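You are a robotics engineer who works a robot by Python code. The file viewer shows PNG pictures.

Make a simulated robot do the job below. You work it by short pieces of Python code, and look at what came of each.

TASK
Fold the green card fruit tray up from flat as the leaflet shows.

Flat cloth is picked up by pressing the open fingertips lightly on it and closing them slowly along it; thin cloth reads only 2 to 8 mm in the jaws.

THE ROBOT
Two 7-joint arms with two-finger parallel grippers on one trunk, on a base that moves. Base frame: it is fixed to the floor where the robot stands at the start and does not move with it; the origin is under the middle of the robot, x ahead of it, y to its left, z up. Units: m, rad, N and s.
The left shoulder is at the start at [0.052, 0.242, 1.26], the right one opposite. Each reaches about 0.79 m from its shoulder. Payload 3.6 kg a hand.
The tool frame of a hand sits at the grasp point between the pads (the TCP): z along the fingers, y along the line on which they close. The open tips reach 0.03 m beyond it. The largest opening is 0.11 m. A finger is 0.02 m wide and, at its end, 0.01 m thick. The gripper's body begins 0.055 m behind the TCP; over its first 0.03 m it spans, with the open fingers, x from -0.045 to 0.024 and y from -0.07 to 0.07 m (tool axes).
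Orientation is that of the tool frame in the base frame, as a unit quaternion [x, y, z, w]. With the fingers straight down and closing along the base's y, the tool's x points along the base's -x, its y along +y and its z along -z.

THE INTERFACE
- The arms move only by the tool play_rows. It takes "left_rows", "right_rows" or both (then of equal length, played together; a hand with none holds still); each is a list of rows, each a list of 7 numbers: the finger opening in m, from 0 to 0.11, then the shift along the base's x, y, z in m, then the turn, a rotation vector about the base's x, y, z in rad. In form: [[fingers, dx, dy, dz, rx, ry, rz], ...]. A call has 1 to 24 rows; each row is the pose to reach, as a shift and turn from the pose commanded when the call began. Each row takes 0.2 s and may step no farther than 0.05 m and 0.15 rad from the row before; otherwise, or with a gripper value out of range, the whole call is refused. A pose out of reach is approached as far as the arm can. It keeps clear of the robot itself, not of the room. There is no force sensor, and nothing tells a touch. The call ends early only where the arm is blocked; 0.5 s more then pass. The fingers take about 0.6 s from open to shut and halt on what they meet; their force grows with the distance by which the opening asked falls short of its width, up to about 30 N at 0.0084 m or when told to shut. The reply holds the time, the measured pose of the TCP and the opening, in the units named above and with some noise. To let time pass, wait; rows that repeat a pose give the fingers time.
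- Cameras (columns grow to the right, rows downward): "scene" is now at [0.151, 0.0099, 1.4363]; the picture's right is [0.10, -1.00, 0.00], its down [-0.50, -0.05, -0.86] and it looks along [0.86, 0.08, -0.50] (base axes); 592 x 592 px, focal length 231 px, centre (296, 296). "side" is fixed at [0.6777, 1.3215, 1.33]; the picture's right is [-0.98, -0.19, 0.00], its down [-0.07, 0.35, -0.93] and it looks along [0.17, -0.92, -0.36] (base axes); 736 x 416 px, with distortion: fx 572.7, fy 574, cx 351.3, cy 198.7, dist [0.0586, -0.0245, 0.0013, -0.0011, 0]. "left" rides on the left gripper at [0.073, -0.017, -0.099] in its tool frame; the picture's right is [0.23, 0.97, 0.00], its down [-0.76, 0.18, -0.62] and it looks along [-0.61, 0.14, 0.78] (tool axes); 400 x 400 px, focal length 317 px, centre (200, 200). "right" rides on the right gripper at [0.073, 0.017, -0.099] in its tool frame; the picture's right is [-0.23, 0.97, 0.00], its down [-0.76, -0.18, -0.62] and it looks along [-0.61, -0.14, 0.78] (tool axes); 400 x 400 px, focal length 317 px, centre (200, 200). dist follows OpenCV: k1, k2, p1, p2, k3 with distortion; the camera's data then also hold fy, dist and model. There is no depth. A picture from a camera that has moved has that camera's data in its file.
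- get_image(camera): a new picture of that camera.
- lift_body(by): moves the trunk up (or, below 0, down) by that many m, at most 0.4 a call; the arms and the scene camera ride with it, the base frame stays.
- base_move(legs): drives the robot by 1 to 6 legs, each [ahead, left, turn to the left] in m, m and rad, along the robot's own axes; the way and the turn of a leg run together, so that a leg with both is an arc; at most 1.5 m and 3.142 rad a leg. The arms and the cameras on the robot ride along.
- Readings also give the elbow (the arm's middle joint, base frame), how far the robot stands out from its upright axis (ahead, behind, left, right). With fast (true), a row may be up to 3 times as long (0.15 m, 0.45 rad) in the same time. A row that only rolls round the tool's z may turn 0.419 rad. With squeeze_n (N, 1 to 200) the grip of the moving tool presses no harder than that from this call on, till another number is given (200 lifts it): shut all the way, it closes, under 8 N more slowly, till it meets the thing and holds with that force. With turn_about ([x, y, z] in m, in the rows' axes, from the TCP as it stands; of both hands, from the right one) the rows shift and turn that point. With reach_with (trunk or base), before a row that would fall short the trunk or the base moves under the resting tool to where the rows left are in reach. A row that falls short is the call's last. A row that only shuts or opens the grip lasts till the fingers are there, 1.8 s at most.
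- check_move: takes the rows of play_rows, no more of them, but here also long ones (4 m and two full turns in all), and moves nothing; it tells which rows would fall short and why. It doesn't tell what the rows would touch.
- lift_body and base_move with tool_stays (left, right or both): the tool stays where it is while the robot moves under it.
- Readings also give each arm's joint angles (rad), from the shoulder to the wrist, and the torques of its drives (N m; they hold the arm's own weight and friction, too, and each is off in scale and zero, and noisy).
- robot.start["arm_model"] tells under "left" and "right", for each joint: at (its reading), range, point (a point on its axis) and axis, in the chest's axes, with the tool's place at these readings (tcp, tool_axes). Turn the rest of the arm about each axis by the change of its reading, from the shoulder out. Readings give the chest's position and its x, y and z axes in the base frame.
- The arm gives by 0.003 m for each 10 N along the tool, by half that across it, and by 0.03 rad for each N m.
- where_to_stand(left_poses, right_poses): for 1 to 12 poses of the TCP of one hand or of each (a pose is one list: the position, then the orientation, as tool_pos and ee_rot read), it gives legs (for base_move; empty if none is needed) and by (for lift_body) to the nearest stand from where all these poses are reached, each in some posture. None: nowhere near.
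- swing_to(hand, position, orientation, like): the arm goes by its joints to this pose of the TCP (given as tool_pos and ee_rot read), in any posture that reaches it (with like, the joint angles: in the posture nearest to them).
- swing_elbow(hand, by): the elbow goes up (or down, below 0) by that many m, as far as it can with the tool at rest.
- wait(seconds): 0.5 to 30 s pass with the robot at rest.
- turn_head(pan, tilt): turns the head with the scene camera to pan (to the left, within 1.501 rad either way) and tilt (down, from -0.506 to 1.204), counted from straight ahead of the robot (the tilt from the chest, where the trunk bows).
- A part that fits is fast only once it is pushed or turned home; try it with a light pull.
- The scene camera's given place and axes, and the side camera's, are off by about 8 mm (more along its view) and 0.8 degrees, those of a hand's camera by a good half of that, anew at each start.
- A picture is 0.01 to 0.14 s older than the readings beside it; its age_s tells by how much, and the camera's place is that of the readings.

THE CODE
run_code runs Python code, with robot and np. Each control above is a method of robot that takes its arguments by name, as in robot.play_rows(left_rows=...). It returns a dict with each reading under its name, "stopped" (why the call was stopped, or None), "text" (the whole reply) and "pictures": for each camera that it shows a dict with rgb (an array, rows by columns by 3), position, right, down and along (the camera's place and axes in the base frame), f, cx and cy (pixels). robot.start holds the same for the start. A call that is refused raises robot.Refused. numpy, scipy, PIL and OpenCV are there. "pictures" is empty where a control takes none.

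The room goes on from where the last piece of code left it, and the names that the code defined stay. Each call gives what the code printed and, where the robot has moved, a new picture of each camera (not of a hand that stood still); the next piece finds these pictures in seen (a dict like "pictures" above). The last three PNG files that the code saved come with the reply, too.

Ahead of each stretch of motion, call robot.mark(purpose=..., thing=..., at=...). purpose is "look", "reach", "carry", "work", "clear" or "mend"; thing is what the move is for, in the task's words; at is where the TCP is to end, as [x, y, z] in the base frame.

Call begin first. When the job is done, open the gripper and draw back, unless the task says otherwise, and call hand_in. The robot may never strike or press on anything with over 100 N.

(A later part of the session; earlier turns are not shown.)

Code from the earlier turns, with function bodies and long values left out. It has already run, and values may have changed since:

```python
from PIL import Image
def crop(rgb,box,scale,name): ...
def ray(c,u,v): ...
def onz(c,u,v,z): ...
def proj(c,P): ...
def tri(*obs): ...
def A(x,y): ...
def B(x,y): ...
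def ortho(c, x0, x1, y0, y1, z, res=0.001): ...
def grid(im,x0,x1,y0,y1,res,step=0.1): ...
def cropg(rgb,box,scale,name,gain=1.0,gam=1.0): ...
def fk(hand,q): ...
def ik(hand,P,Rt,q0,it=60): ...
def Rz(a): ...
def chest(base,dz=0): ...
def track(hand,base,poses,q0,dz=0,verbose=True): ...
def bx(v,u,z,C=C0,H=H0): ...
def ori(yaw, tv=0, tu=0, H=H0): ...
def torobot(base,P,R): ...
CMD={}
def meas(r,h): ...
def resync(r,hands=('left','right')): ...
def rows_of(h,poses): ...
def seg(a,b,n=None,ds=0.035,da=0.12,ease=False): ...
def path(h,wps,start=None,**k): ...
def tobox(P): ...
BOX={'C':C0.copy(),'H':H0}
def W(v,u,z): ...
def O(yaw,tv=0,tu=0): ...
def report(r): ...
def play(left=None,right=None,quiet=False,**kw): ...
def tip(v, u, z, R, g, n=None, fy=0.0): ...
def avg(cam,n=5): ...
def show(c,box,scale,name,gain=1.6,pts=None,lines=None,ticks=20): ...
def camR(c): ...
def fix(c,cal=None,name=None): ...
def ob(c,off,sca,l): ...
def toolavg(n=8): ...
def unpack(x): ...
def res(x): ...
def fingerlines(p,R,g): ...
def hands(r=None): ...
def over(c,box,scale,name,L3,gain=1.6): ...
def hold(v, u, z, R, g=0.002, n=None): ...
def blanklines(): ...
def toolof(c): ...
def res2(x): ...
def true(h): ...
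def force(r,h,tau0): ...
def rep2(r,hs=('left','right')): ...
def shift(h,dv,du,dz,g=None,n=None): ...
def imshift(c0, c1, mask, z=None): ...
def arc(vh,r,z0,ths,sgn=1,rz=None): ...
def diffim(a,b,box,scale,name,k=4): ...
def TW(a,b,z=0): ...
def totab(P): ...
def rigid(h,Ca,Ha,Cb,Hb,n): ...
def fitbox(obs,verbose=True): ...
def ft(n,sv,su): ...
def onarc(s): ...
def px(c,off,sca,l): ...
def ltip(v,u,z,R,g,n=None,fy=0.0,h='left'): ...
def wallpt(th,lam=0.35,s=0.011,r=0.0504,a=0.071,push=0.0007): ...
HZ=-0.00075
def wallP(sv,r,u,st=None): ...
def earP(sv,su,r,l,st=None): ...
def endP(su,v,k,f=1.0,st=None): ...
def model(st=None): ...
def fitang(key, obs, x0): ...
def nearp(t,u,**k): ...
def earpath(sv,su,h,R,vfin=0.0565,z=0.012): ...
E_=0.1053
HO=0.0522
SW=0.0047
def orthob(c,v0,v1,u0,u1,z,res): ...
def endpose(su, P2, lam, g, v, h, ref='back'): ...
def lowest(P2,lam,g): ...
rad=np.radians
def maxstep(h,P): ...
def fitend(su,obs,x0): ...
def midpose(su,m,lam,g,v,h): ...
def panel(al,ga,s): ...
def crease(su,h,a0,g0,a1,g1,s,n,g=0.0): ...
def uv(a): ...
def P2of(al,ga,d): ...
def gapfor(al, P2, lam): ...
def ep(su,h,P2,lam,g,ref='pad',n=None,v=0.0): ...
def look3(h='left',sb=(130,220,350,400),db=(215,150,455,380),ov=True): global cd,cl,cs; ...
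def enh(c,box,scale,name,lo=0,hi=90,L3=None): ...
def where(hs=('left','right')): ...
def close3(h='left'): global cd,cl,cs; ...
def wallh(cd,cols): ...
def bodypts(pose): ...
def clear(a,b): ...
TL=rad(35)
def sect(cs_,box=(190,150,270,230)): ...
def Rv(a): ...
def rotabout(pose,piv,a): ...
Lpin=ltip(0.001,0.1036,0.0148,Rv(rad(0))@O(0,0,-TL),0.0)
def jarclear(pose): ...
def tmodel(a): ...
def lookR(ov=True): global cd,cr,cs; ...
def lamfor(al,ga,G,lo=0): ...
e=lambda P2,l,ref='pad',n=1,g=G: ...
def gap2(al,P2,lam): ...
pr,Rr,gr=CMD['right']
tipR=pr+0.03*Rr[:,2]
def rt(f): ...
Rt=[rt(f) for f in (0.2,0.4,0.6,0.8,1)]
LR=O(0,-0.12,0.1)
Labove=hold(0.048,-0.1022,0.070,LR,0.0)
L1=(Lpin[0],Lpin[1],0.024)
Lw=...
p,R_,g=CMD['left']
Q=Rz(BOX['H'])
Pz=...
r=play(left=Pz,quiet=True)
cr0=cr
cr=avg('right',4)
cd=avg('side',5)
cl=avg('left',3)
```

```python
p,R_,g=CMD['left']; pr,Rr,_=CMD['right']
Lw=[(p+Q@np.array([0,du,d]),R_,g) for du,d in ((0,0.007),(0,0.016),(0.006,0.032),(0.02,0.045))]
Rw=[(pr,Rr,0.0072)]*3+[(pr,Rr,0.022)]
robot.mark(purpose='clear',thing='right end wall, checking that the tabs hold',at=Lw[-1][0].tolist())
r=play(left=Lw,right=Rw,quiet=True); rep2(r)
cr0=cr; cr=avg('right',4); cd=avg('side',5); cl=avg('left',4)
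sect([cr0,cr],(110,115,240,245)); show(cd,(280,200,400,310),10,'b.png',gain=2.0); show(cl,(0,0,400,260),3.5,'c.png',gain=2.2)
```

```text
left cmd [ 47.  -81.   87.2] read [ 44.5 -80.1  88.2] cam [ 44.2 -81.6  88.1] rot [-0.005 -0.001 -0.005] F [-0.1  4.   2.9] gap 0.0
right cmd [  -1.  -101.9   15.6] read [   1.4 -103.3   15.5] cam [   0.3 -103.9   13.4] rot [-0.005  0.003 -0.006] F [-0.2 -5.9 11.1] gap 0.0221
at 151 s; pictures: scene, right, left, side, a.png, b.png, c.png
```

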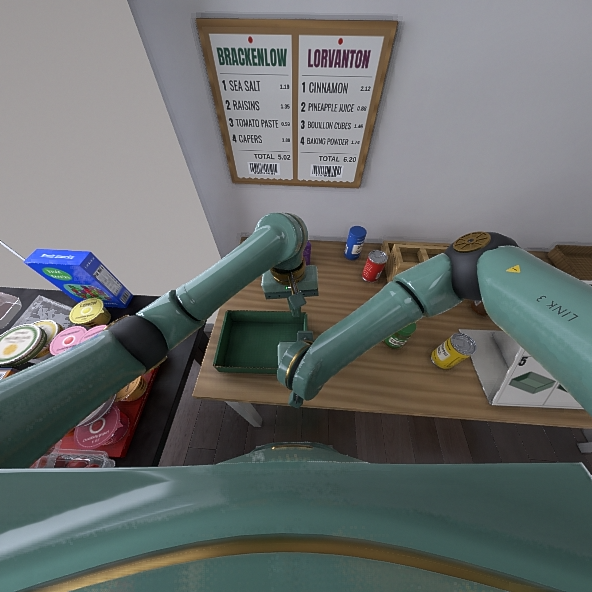

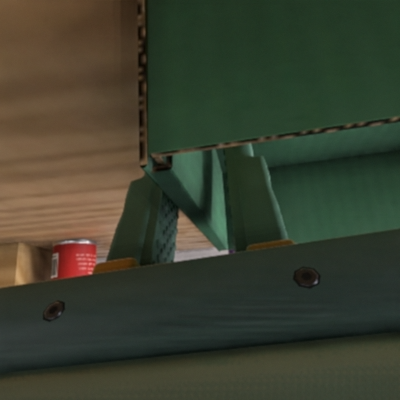

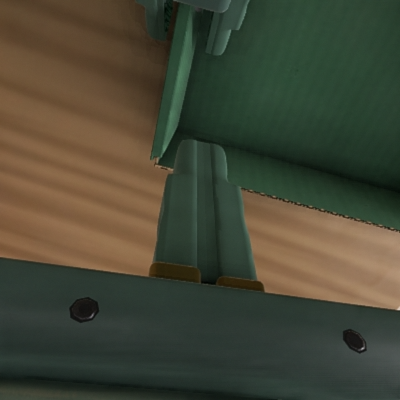

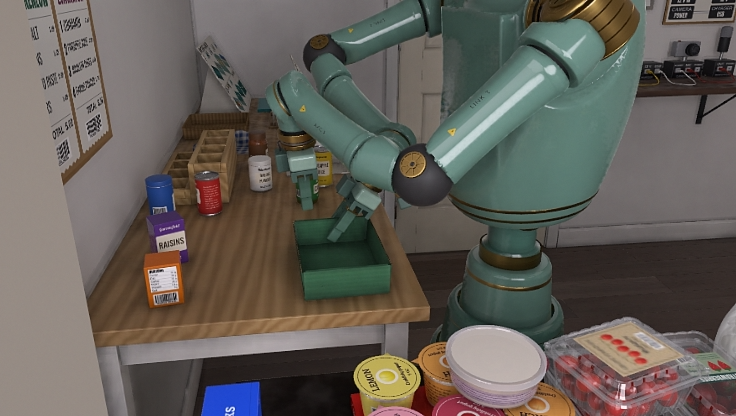

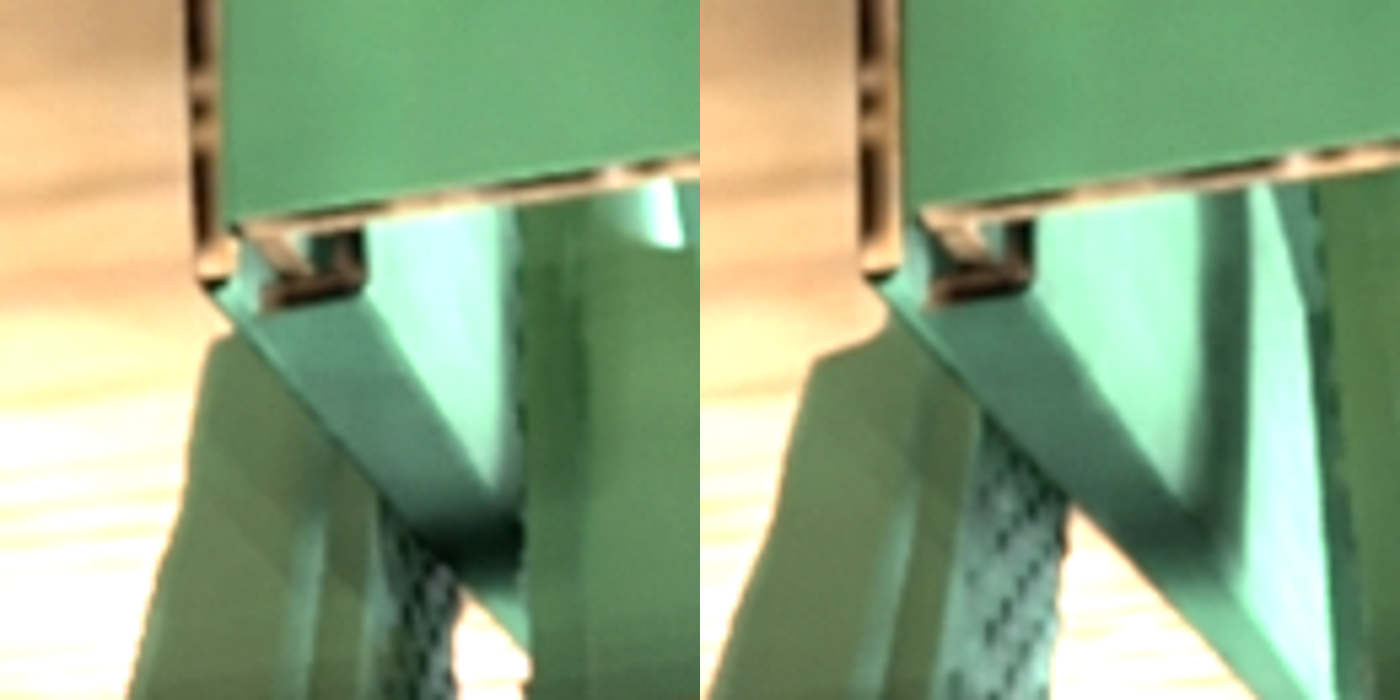

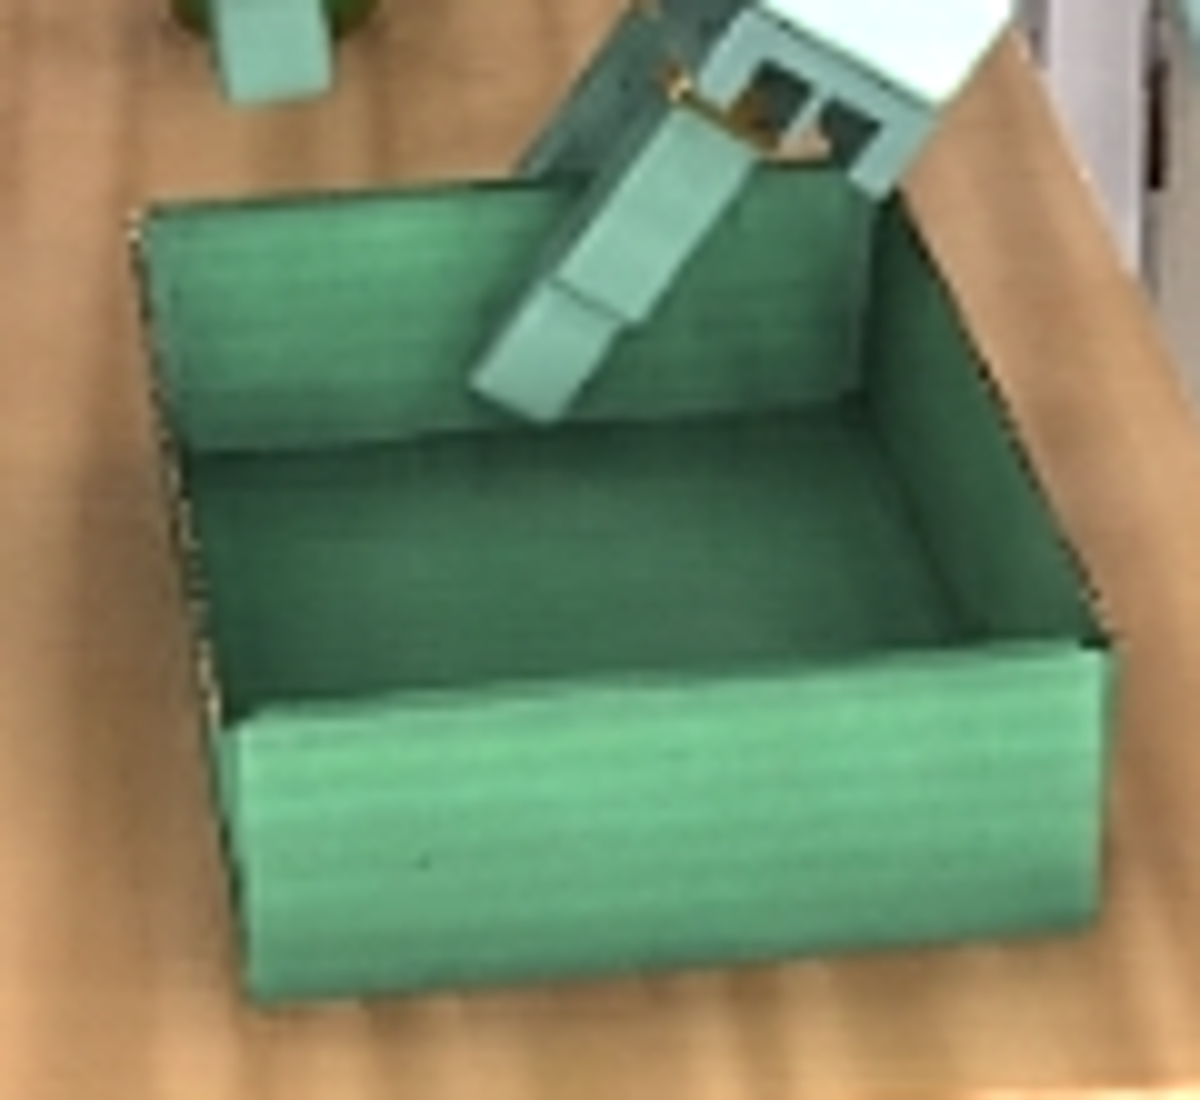

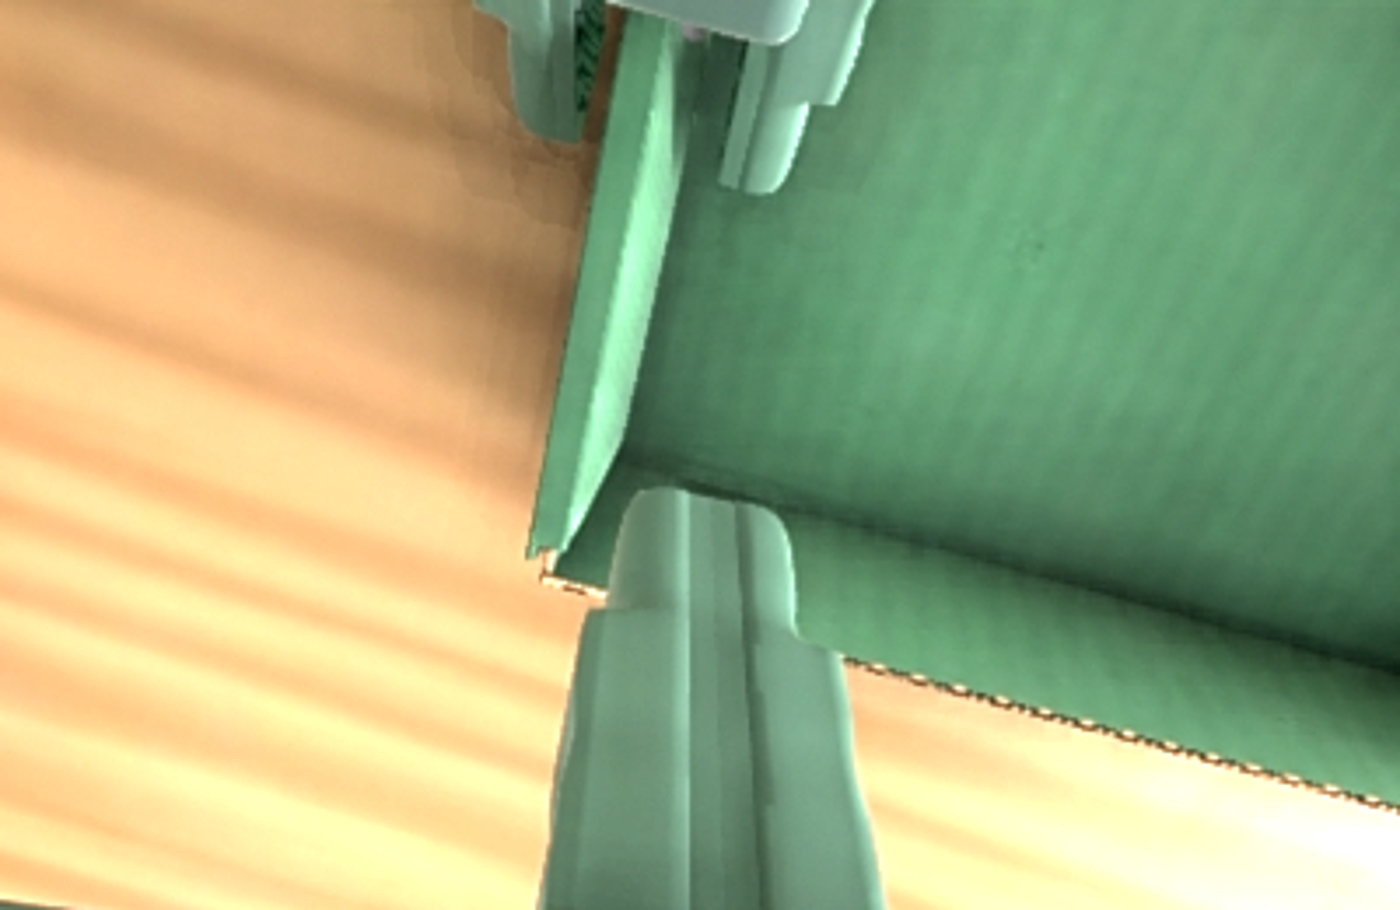

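```python
pr,Rr,_=CMD['right']
Rw=path('right',[(pr-0.07*Rr[:,2],Rr,0.026,3),tip(-0.055,-0.17,0.18,O(0,0.1,-0.2),0.08,4)])
Lw=path('left',[tip(0.03,0.0,0.10,O(0,-0.05,0.05),0.04,3),tip(0.012,0.055,0.10,O(0,0.05,0.0),0.08,3)])
Lw+=[Lw[-1]]*(len(Rw)-len(Lw))
print(maxstep('right',Rw),maxstep('left',Lw),[clear(a,b) for a,b in zip(Lw,Rw)],[jarclear(p) for p in Rw])
t=robot.check_move(left_rows=rows_of('left',Lw),right_rows=rows_of('right',Rw))['text']; print(t)
if t.startswith('every') and min(clear(a,b) for a,b in zip(Lw,Rw))>20:
    robot.mark(purpose='clear',thing='folded tray',at=Rw[-1][0].tolist())
    r=play(left=Lw,right=Rw,quiet=True); rep2(r)
    cr=avg('right',4); cd=avg('side',5); cl=avg('left',5); cs=avg('scene',5)
    show(cr,(0,0,400,300),3,'a.png',gain=2.2); show(cd,(280,200,400,310),10,'b.png',gain=2.0); show(cl,(0,0,400,280),3.5,'c.png',gain=2.6)
```

```text
[0.034 0.109] [0.027 0.037] [55, 56, 48, 35, 49, 75, 103] [167, 177, 189, 180, 161, 148, 143]
right hand would fall short: row 3, 4 (row 3: the arm would meet the robot's body; short by 0.019 m and 0.0 rad; another posture of the arm reaches the last pose; with reach_with the robot looks for a place from which the rows are in reach)
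at 151 s; pictures: scene, side
```

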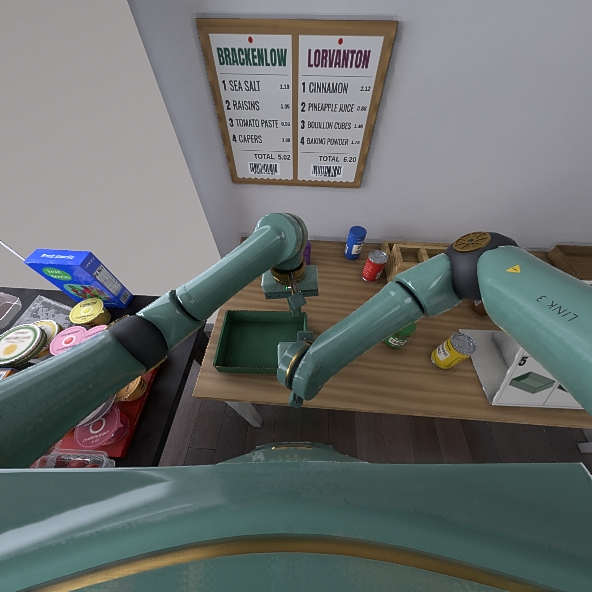

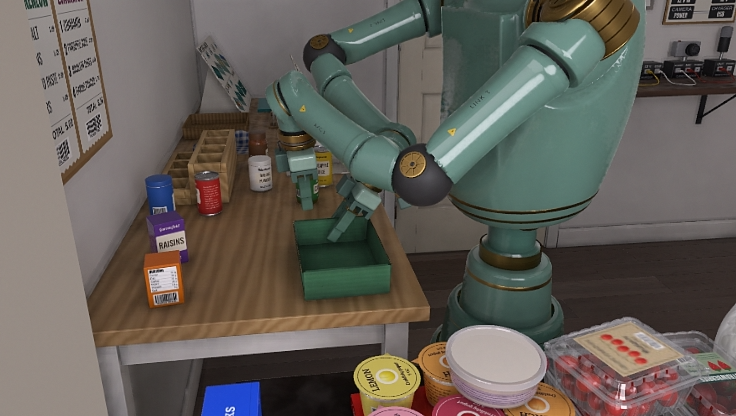

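```python
Rw=path('right',[tip(-0.004,-0.1022,0.075,Rv(-rad(1))@O(0,0,-0.45),0.026,3),tip(-0.02,-0.19,0.175,O(0,0.12,-0.08),0.08,4)])
Lw=path('left',[tip(0.035,0.015,0.105,O(0,-0.05,0.05),0.04,3),tip(0.012,0.06,0.10,O(0,0.05,0.0),0.08,3)])
Lw+=[Lw[-1]]*(len(Rw)-len(Lw))
print(maxstep('right',Rw),maxstep('left',Lw),[clear(a,b) for a,b in zip(Lw,Rw)],[jarclear(p) for p in Rw])
t=robot.check_move(left_rows=rows_of('left',Lw),right_rows=rows_of('right',Rw))['text']; print(t)
if t.startswith('every') and min(clear(a,b) for a,b in zip(Lw,Rw))>18:
    robot.mark(purpose='clear',thing='folded tray',at=Rw[-1][0].tolist())
    r=play(left=Lw,right=Rw,quiet=True); rep2(r)
    cr=avg('right',4); cd=avg('side',5); cl=avg('left',5); cs=avg('scene',5)
    show(cr,(0,0,400,300),3,'a.png',gain=2.2); show(cd,(280,200,400,310),10,'b.png',gain=2.0); show(cl,(0,0,400,280),3.5,'c.png',gain=2.6)
```

```text
[0.034 0.099] [0.032 0.037] [38, 36, 28, 18, 55, 91, 122] [162, 166, 172, 162, 142, 124, 115]
every row is in reach
at 151 s; pictures: scene, side
```

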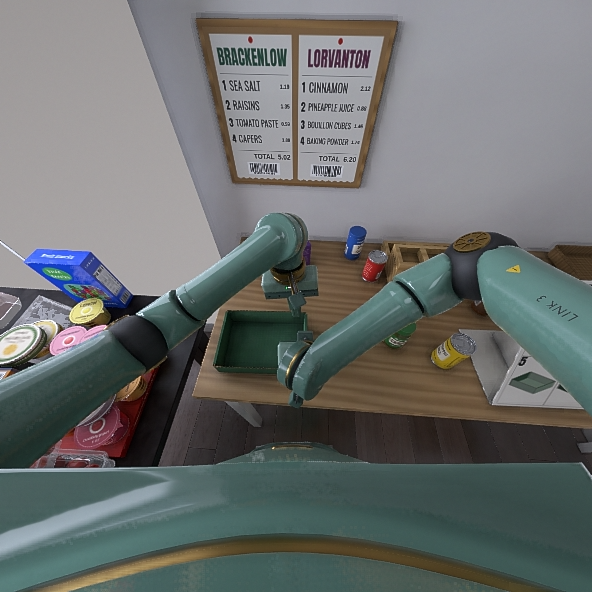

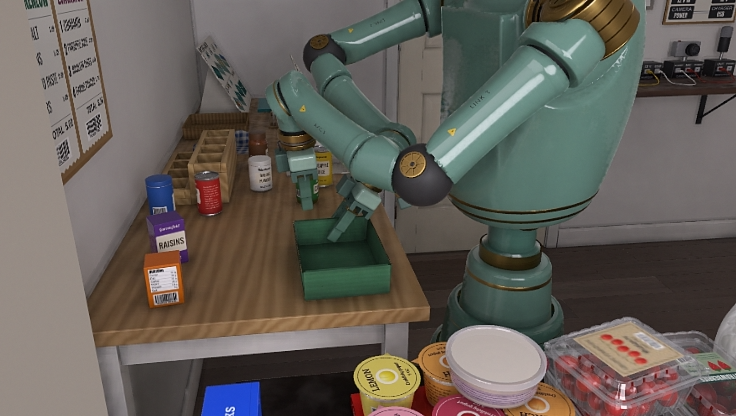

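```python
Rw=[tuple(CMD['right'])]*2+Rw; Lw+=[Lw[-1]]*2
print([clear(a,b) for a,b in zip(Lw,Rw)])
if min(clear(a,b) for a,b in zip(Lw,Rw))>25:
    robot.mark(purpose='clear',thing='folded tray',at=Rw[-1][0].tolist())
    r=play(left=Lw,right=Rw,quiet=True); rep2(r)
    cr=avg('right',4); cd=avg('side',5); cl=avg('left',5); cs=avg('scene',5)
    show(cr,(0,0,400,300),3,'a.png',gain=2.2); show(cd,(280,200,400,310),10,'b.png',gain=2.0); show(cl,(0,0,400,280),3.5,'c.png',gain=2.6)
```

```text
[47, 43, 37, 31, 16, 40, 65, 91, 122]
at 151 s; pictures: none, as the robot has not moved
```

```python
Rw=path('right',[tip(-0.004,-0.1022,0.072,Rv(rad(1))@O(0,0,-0.47),0.026,3),tip(-0.02,-0.19,0.175,O(0,0.12,-0.08),0.08,4)])
Lw=path('left',[tip(0.05,0.03,0.105,O(0,-0.08,0.08),0.04,3),tip(0.045,0.075,0.11,O(0,-0.04,0.04),0.08,2)])
Rw=[tuple(CMD['right'])]+Rw; Lw+=[Lw[-1]]*(len(Rw)-len(Lw))
cc=[clear(a,b) for a,b in zip(Lw,Rw)]; print(cc,maxstep('right',Rw),maxstep('left',Lw))
t=robot.check_move(left_rows=rows_of('left',Lw),right_rows=rows_of('right',Rw))['text']; print(t)
if t.startswith('every') and min(cc)>25:
    robot.mark(purpose='clear',thing='folded tray',at=Rw[-1][0].tolist())
    r=play(left=Lw,right=Rw,quiet=True); rep2(r)
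    cr=avg('right',4); cd=avg('side',5); cl=avg('left',5); cs=avg('scene',5)
    show(cr,(0,0,400,300),3,'a.png',gain=2.2); show(cd,(280,200,400,310),10,'b.png',gain=2.0); show(cl,(0,0,400,280),3.5,'c.png',gain=2.6)
```

```text
[53, 51, 58, 47, 70, 94, 118, 144] [0.035 0.101] [0.037 0.028]
every row is in reach
left cmd [ 45.  75. 110.] read [ 42.2  75.2 111. ] cam [ 42.5  74.2 111. ] rot [-0.007  0.003 -0.002] F [ 3.7 -6.2 -0.4] gap 0.0803
right cmd [ -20. -190.  175.] read [ -18.  -190.9  174.3] cam [ -18.8 -190.6  173.2] rot [-0.001  0.002 -0.004] F [-3.8 -6.1 11.2] gap 0.0806
at 153 s; pictures: scene, right, left, side, a.png, b.png, c.png
```

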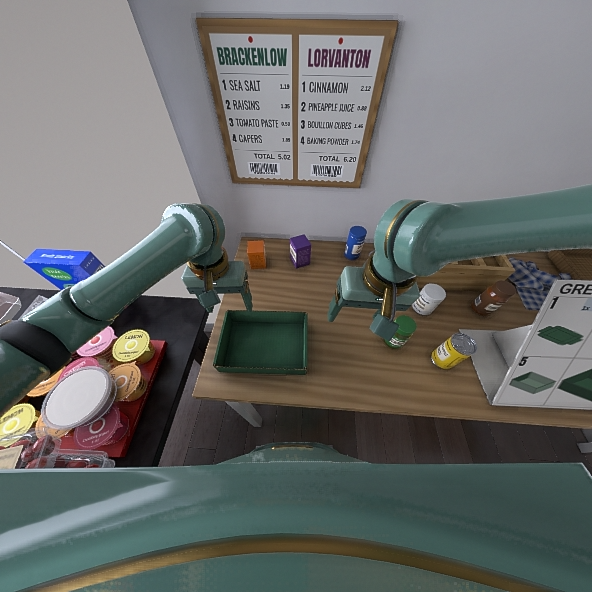

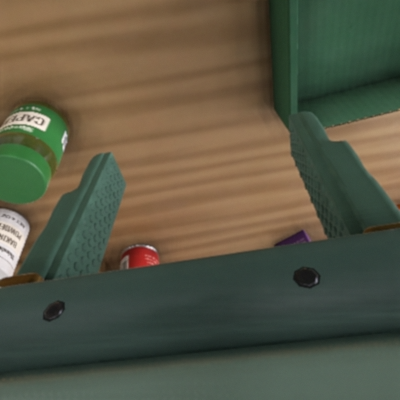

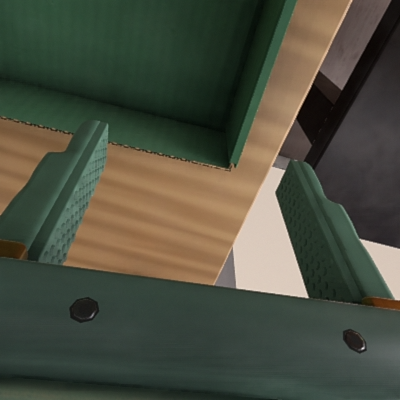

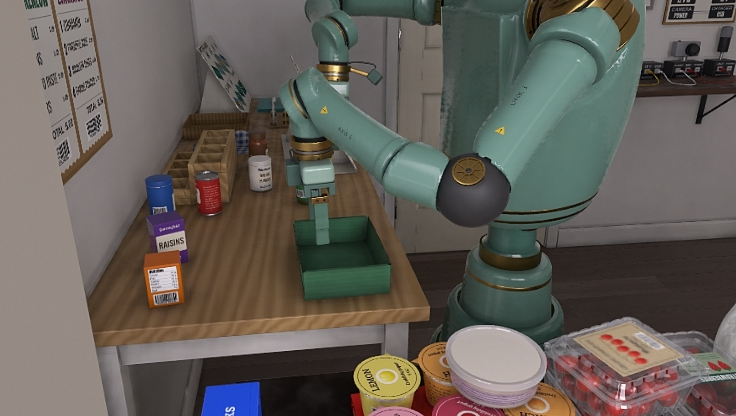

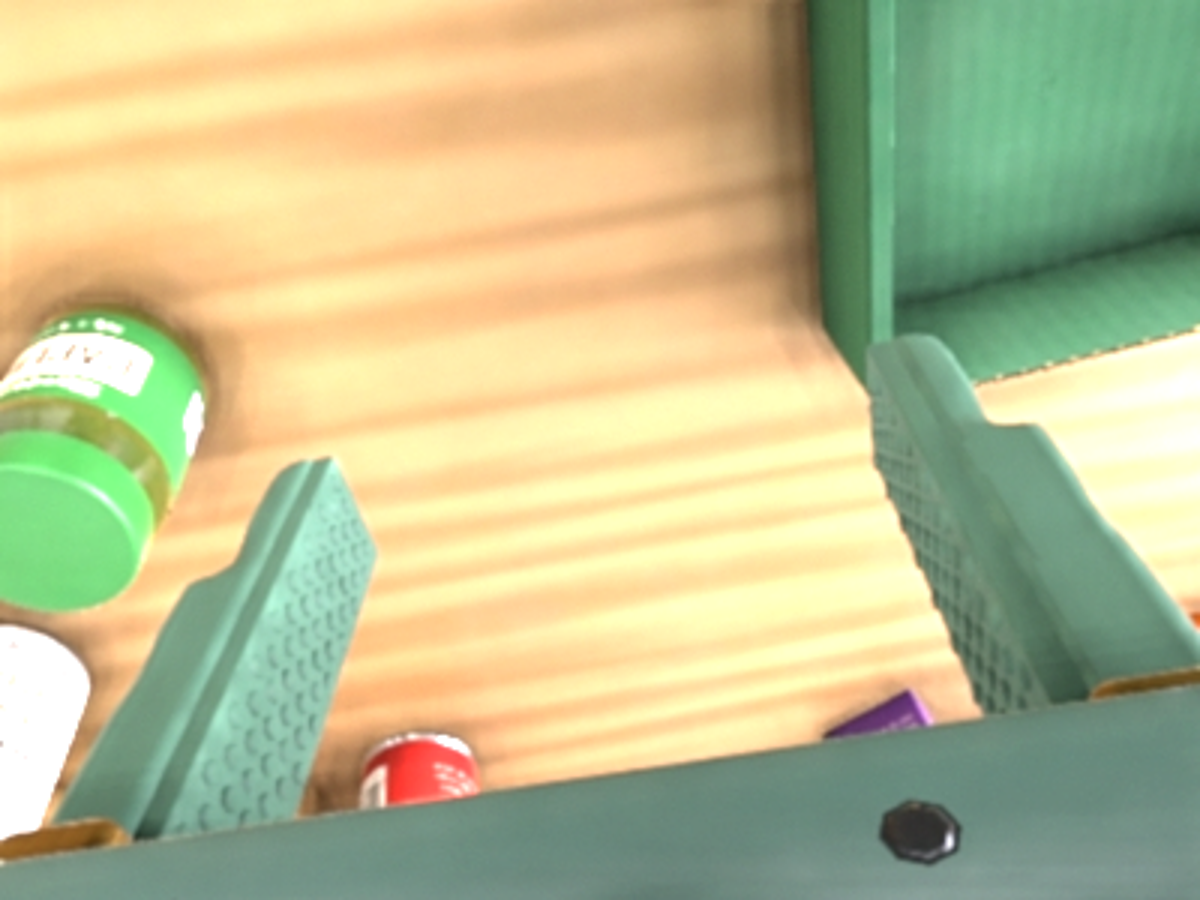

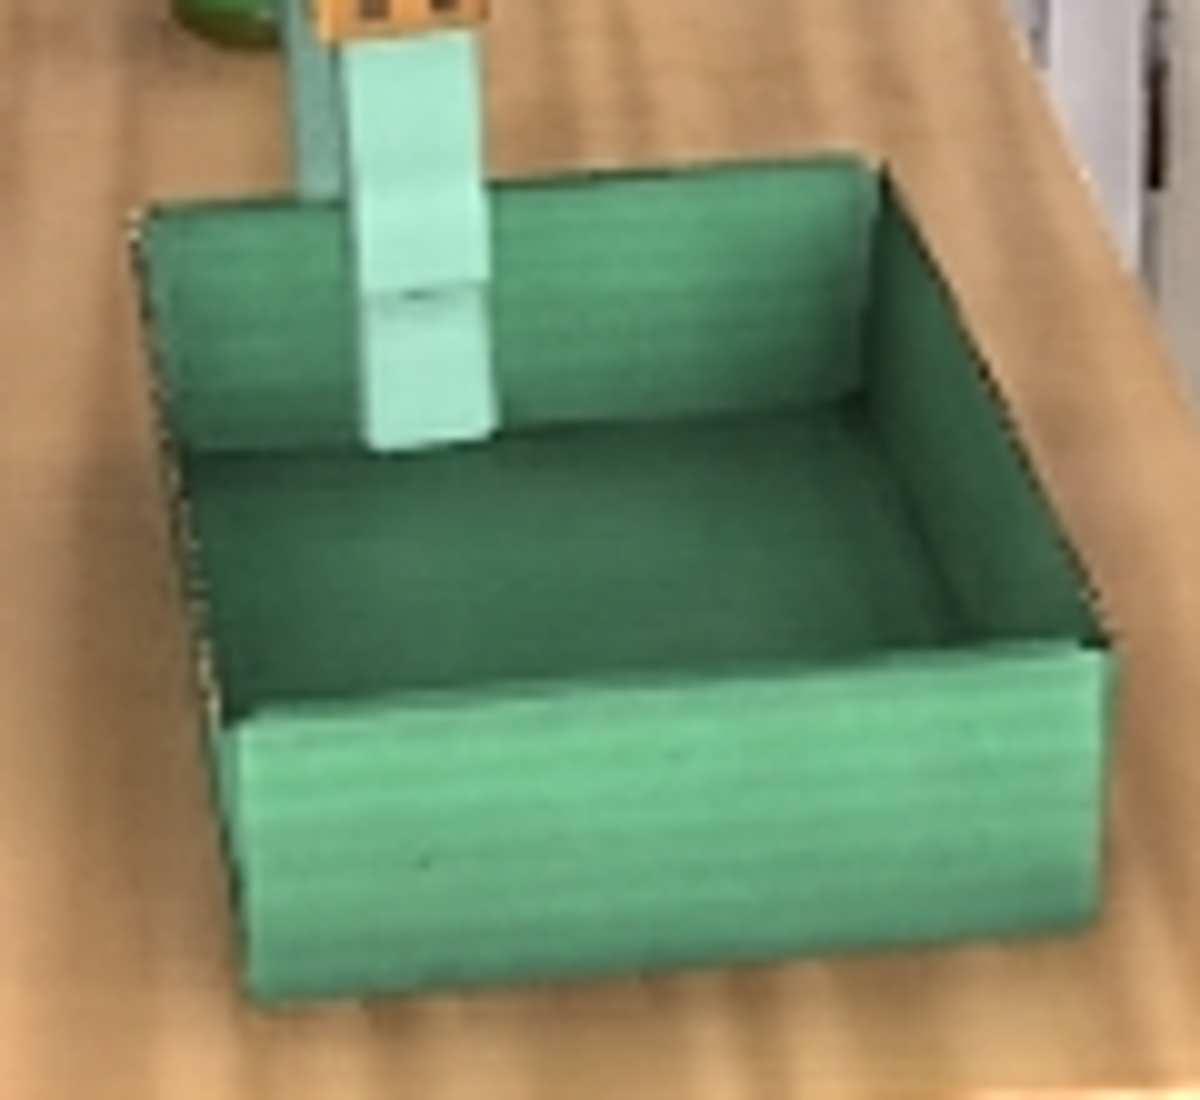

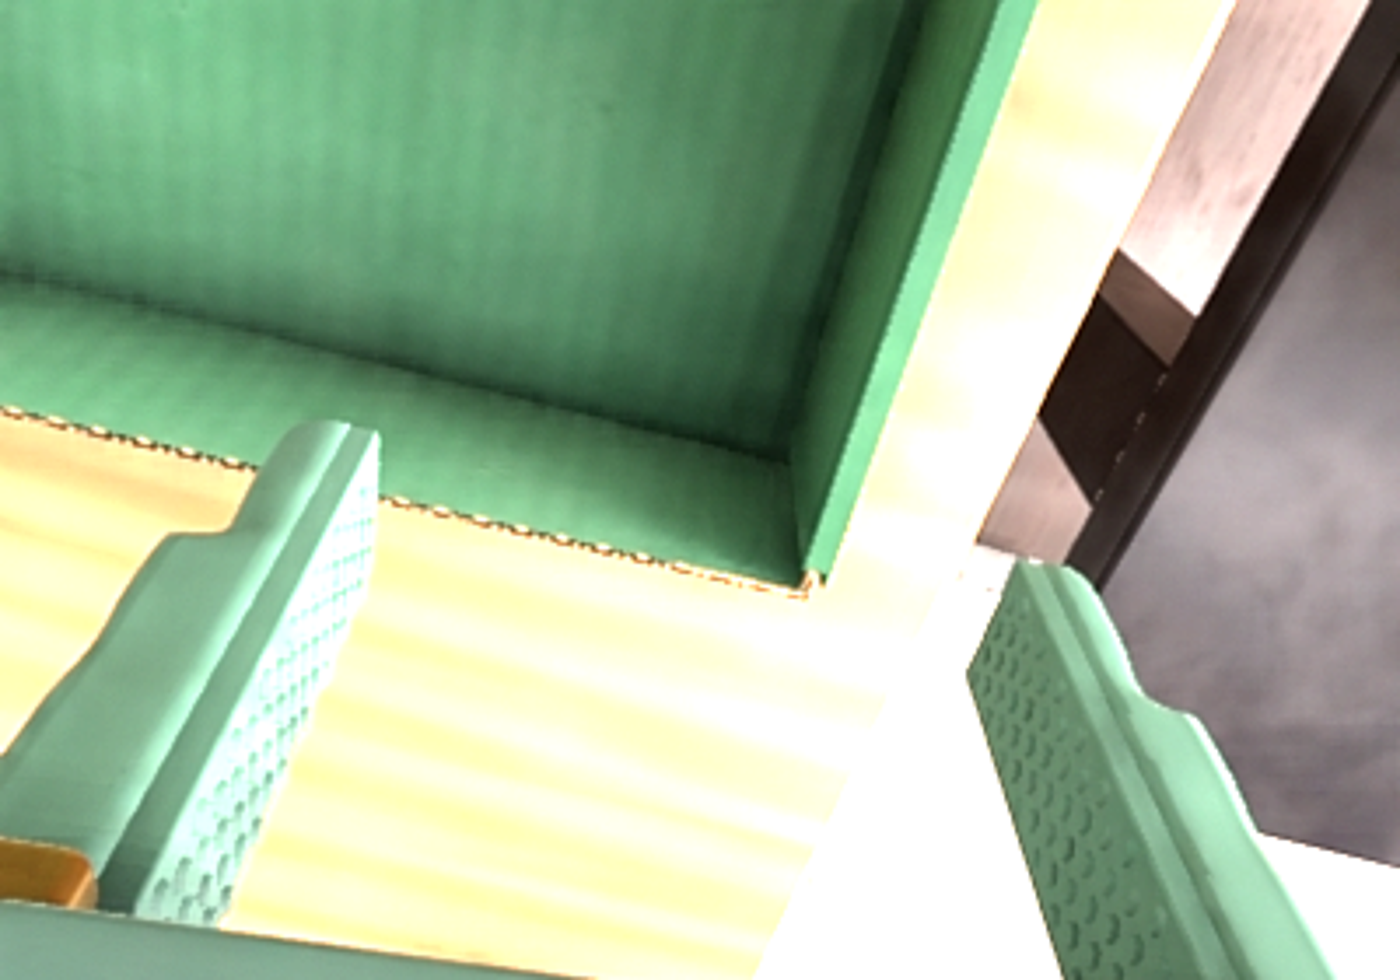

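```python
cd=avg('side',8); cs=avg('scene',8)
a=cd['rgb'].astype(float)
out=[]
for x in range(312,382):
    y0=int(round(271.2-(x-306)*0.087)); g=a[y0-4:y0+4,x,1]; lo=g[:2].mean(); hi=g[-2:].mean()
    top=y0+4-np.sum(np.clip((g-lo)/(hi-lo),-0.2,1.2))
    y1=int(round(300.3-(x-305)*0.092)); s=a[y1-3:y1+4,x,0]-a[y1-3:y1+4,x,1]; lo=s[:2].mean(); hi=s[-2:].mean()
    bot=y1+4-np.sum(np.clip((s-lo)/(hi-lo),-0.2,1.2)); out.append((top,bot,bot-top))
print(np.round(np.mean(out,0),2))
c=fix(cd)
for tau in (0,10,20,38):
    t=rad(tau); pts=[W(0,E_+0.001-SW*np.cos(t)+0.00075*np.sin(t),HZ+HO+SW*np.sin(t)+0.00075*np.cos(t)),W(0,E_+0.001-SW*np.cos(t)-0.00075,HZ+HO+SW*np.sin(t)),W(0,E_+0.00075,HZ)]
    p=proj(c,np.array(pts)); print(tau,round(p[2,1]-min(p[0,1],p[1,1]),2))
show(cs,(200,295,325,390),10,'a.png',gain=2.4)
show(cl,(200,0,320,180),6,'c.png',gain=3.0)
im=Image.fromarray(robot.start['pictures']['side']['rgb']); im2=Image.fromarray(cd['rgb']); o=Image.new('RGB',(736,832)); o.paste(im,(0,0)); o.paste(im2,(0,416)); o.resize((1104,1248),Image.BICUBIC).save('b.png')
print(np.round(totab(W(0.075,0.107,0)),3),np.round(totab(W(-0.075,0.107,0)),3),np.round(totab(W(-0.075,-0.107,0)),3))
```

```text
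[268.2  296.85  28.65]
0 29.47
10 29.85
20 30.16
38 30.56
[ 0.202 -0.04   0.   ] [ 0.052 -0.05   0.   ] [ 0.066 -0.263  0.   ]
at 153 s; pictures: a.png, c.png, b.png
```

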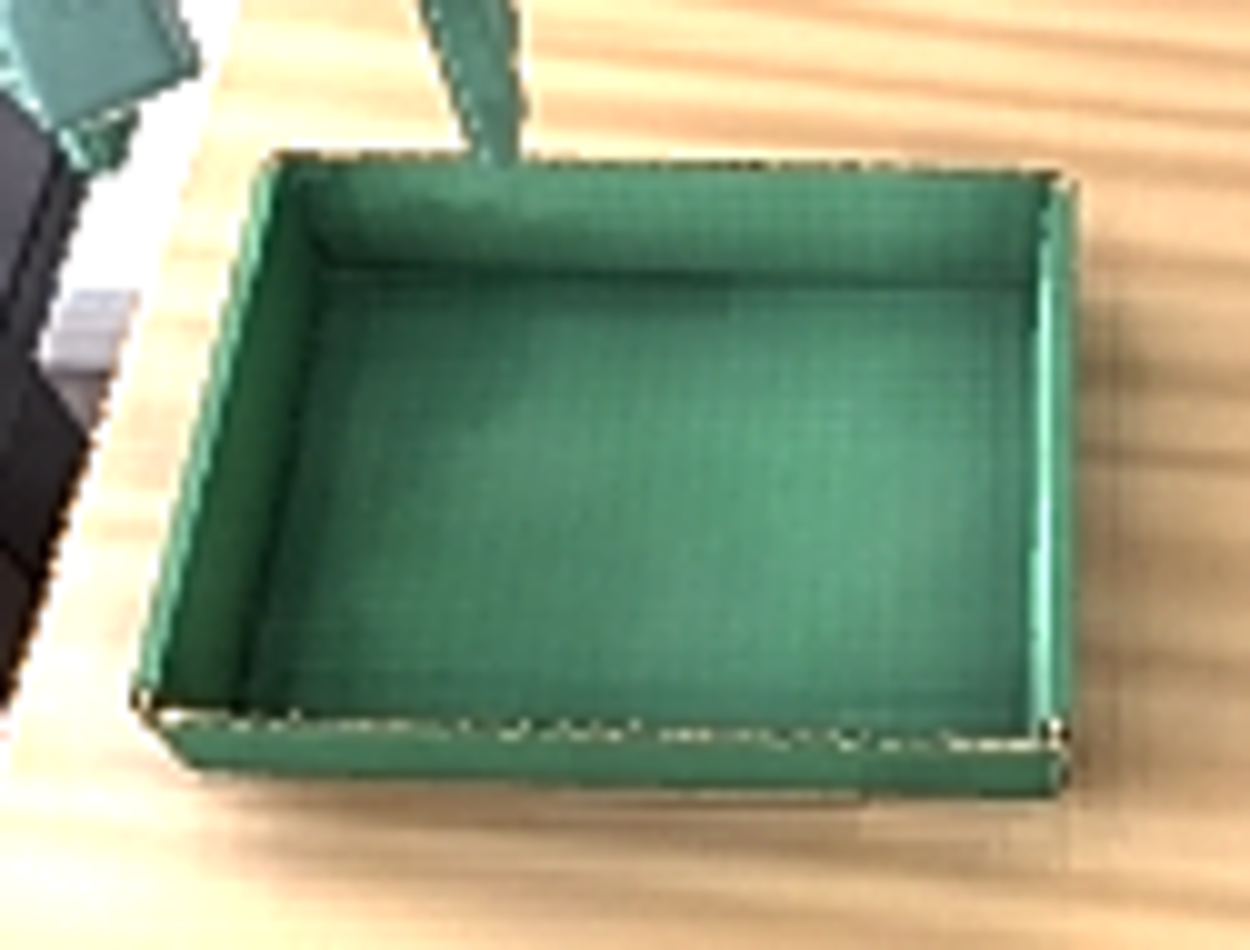

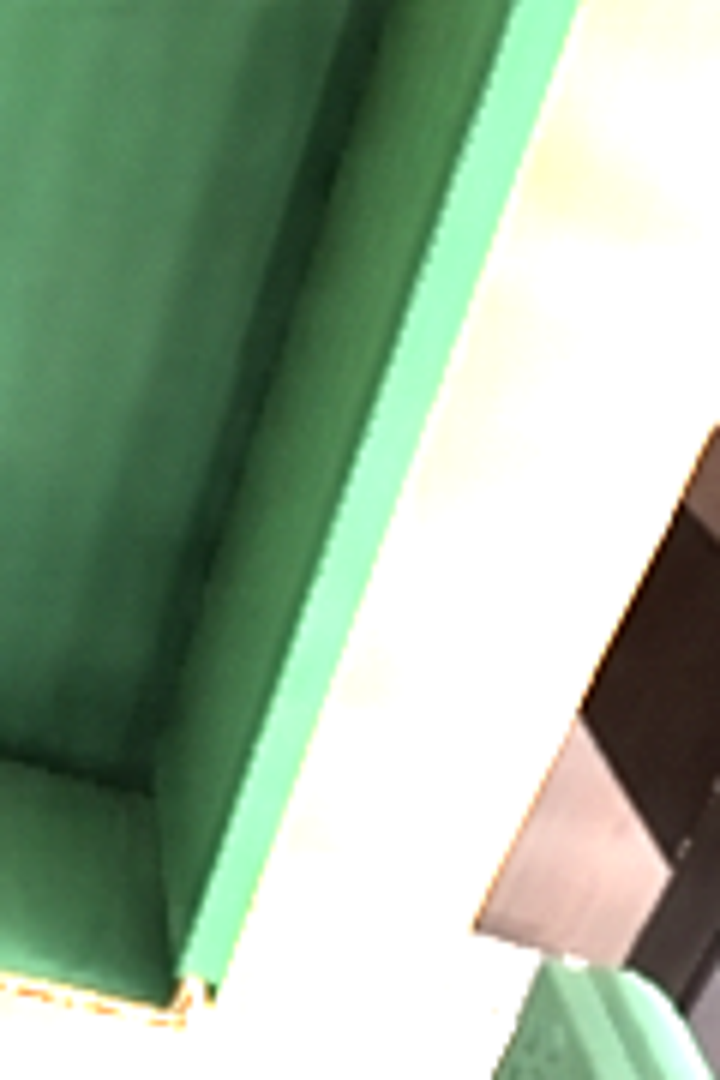

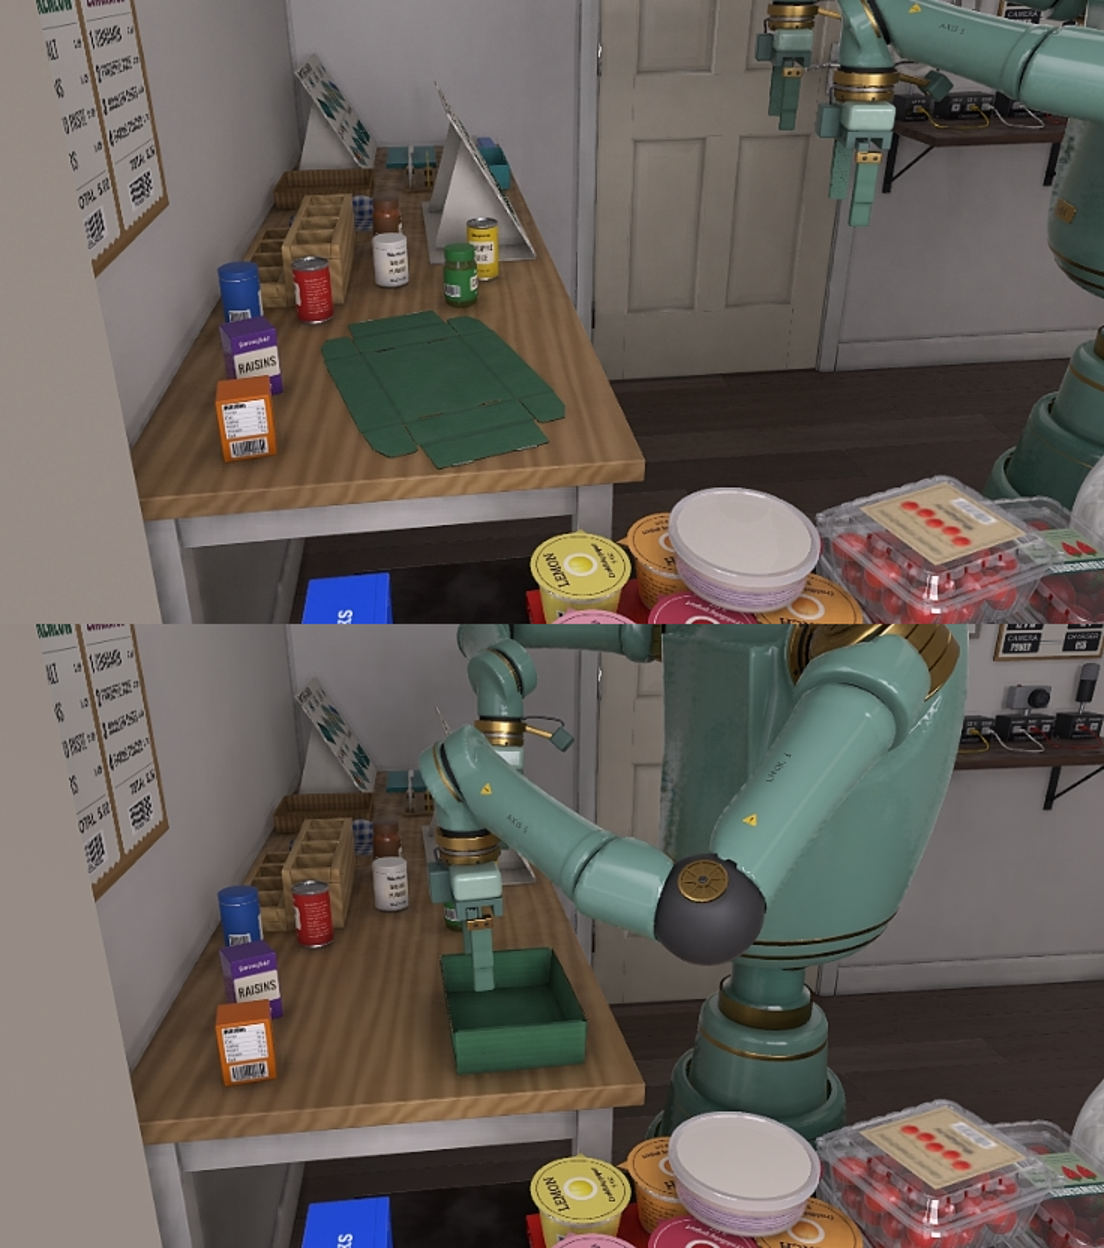

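```python
Lw=path('left',[tip(0.0,0.175,0.20,O(0,-0.1,0.0),0.08,4)])
t=robot.check_move(left_rows=rows_of('left',Lw))['text']; print(t,maxstep('left',Lw))
if t.startswith('every'):
    robot.mark(purpose='clear',thing='folded tray',at=Lw[-1][0].tolist())
    r=play(left=Lw,quiet=True); rep2(r)
cd=avg('side',5); cs=avg('scene',5)
show(cs,(200,295,325,390),9,'a.png',gain=2.2); show(cd,(275,150,405,310),6,'b.png',gain=1.9)
```

```text
every row is in reach [0.036 0.018]
left cmd [ -0. 175. 200.] read [ -3.9 172.4 199.4] cam [ -3.6 172.1 197.7] rot [-0.005 -0.    -0.005] F [  5.8 -14.    2.8] gap 0.0803
right cmd [ -20. -190.  175.] read [ -17.2 -190.7  174.2] cam [ -18.2 -192.4  171.7] rot [-0.002  0.003 -0.004] F [-4.4 -6.3 10.3] gap 0.0806
at 155 s; pictures: scene, left, side, a.png, b.png
```

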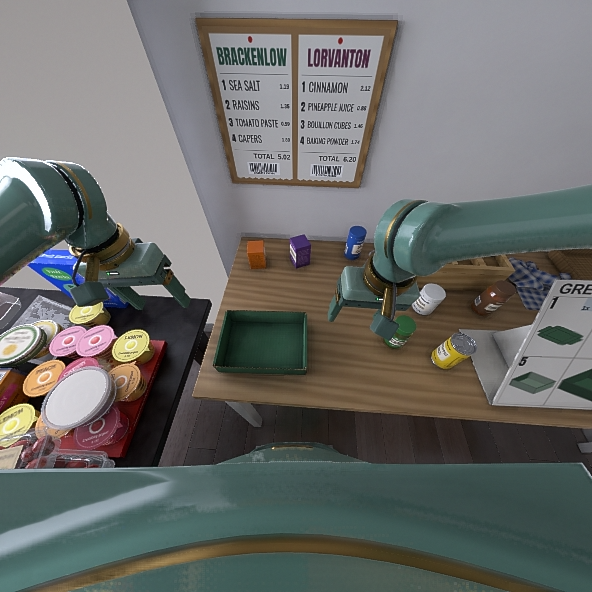

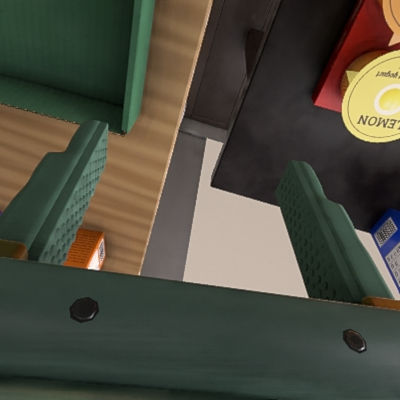

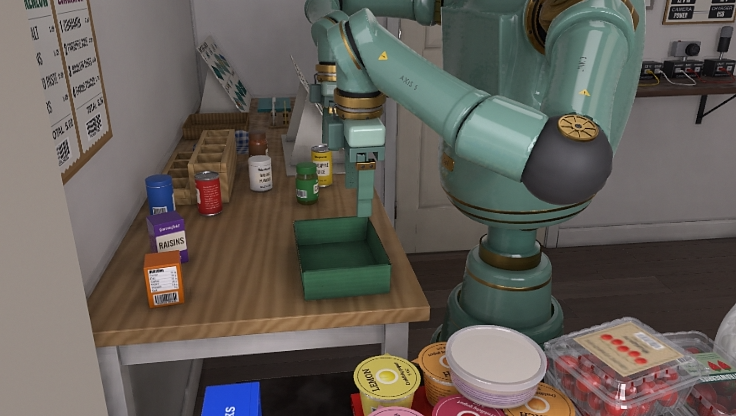

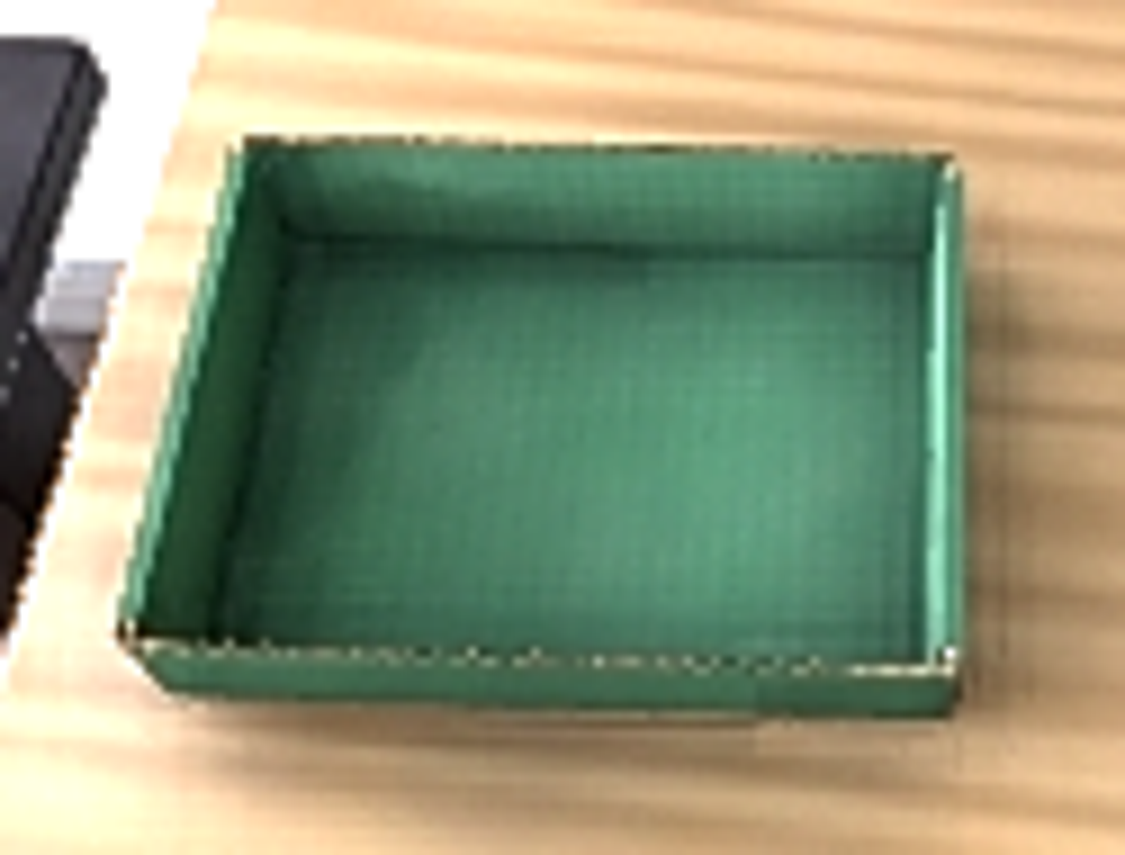

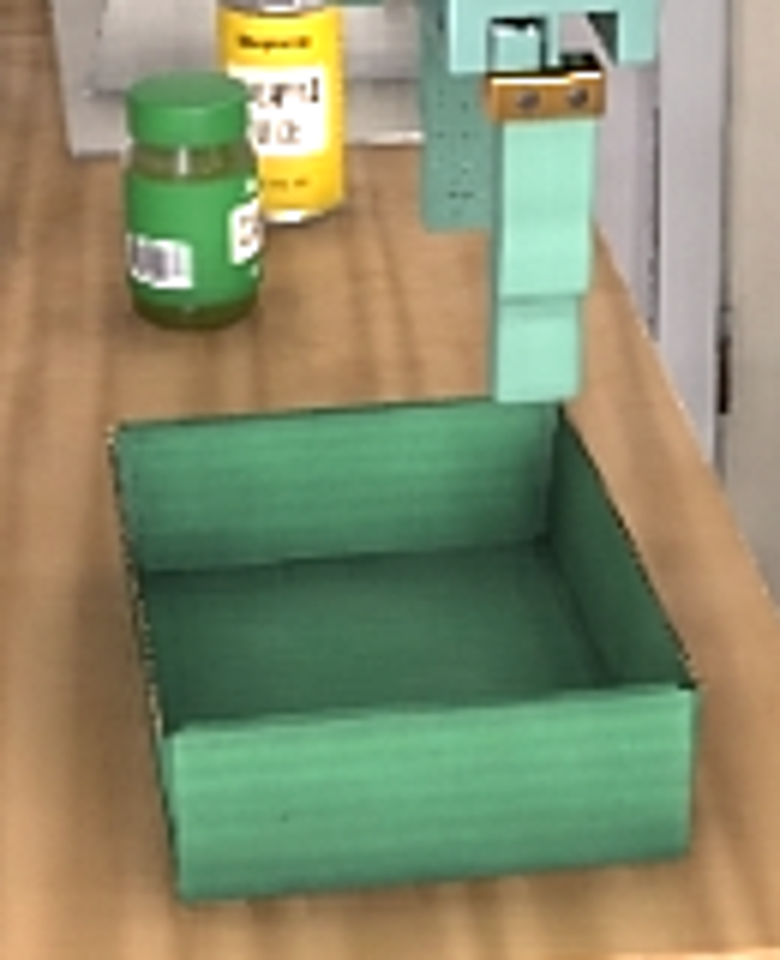

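Request:
hand_in()

```text
Handed in.
```

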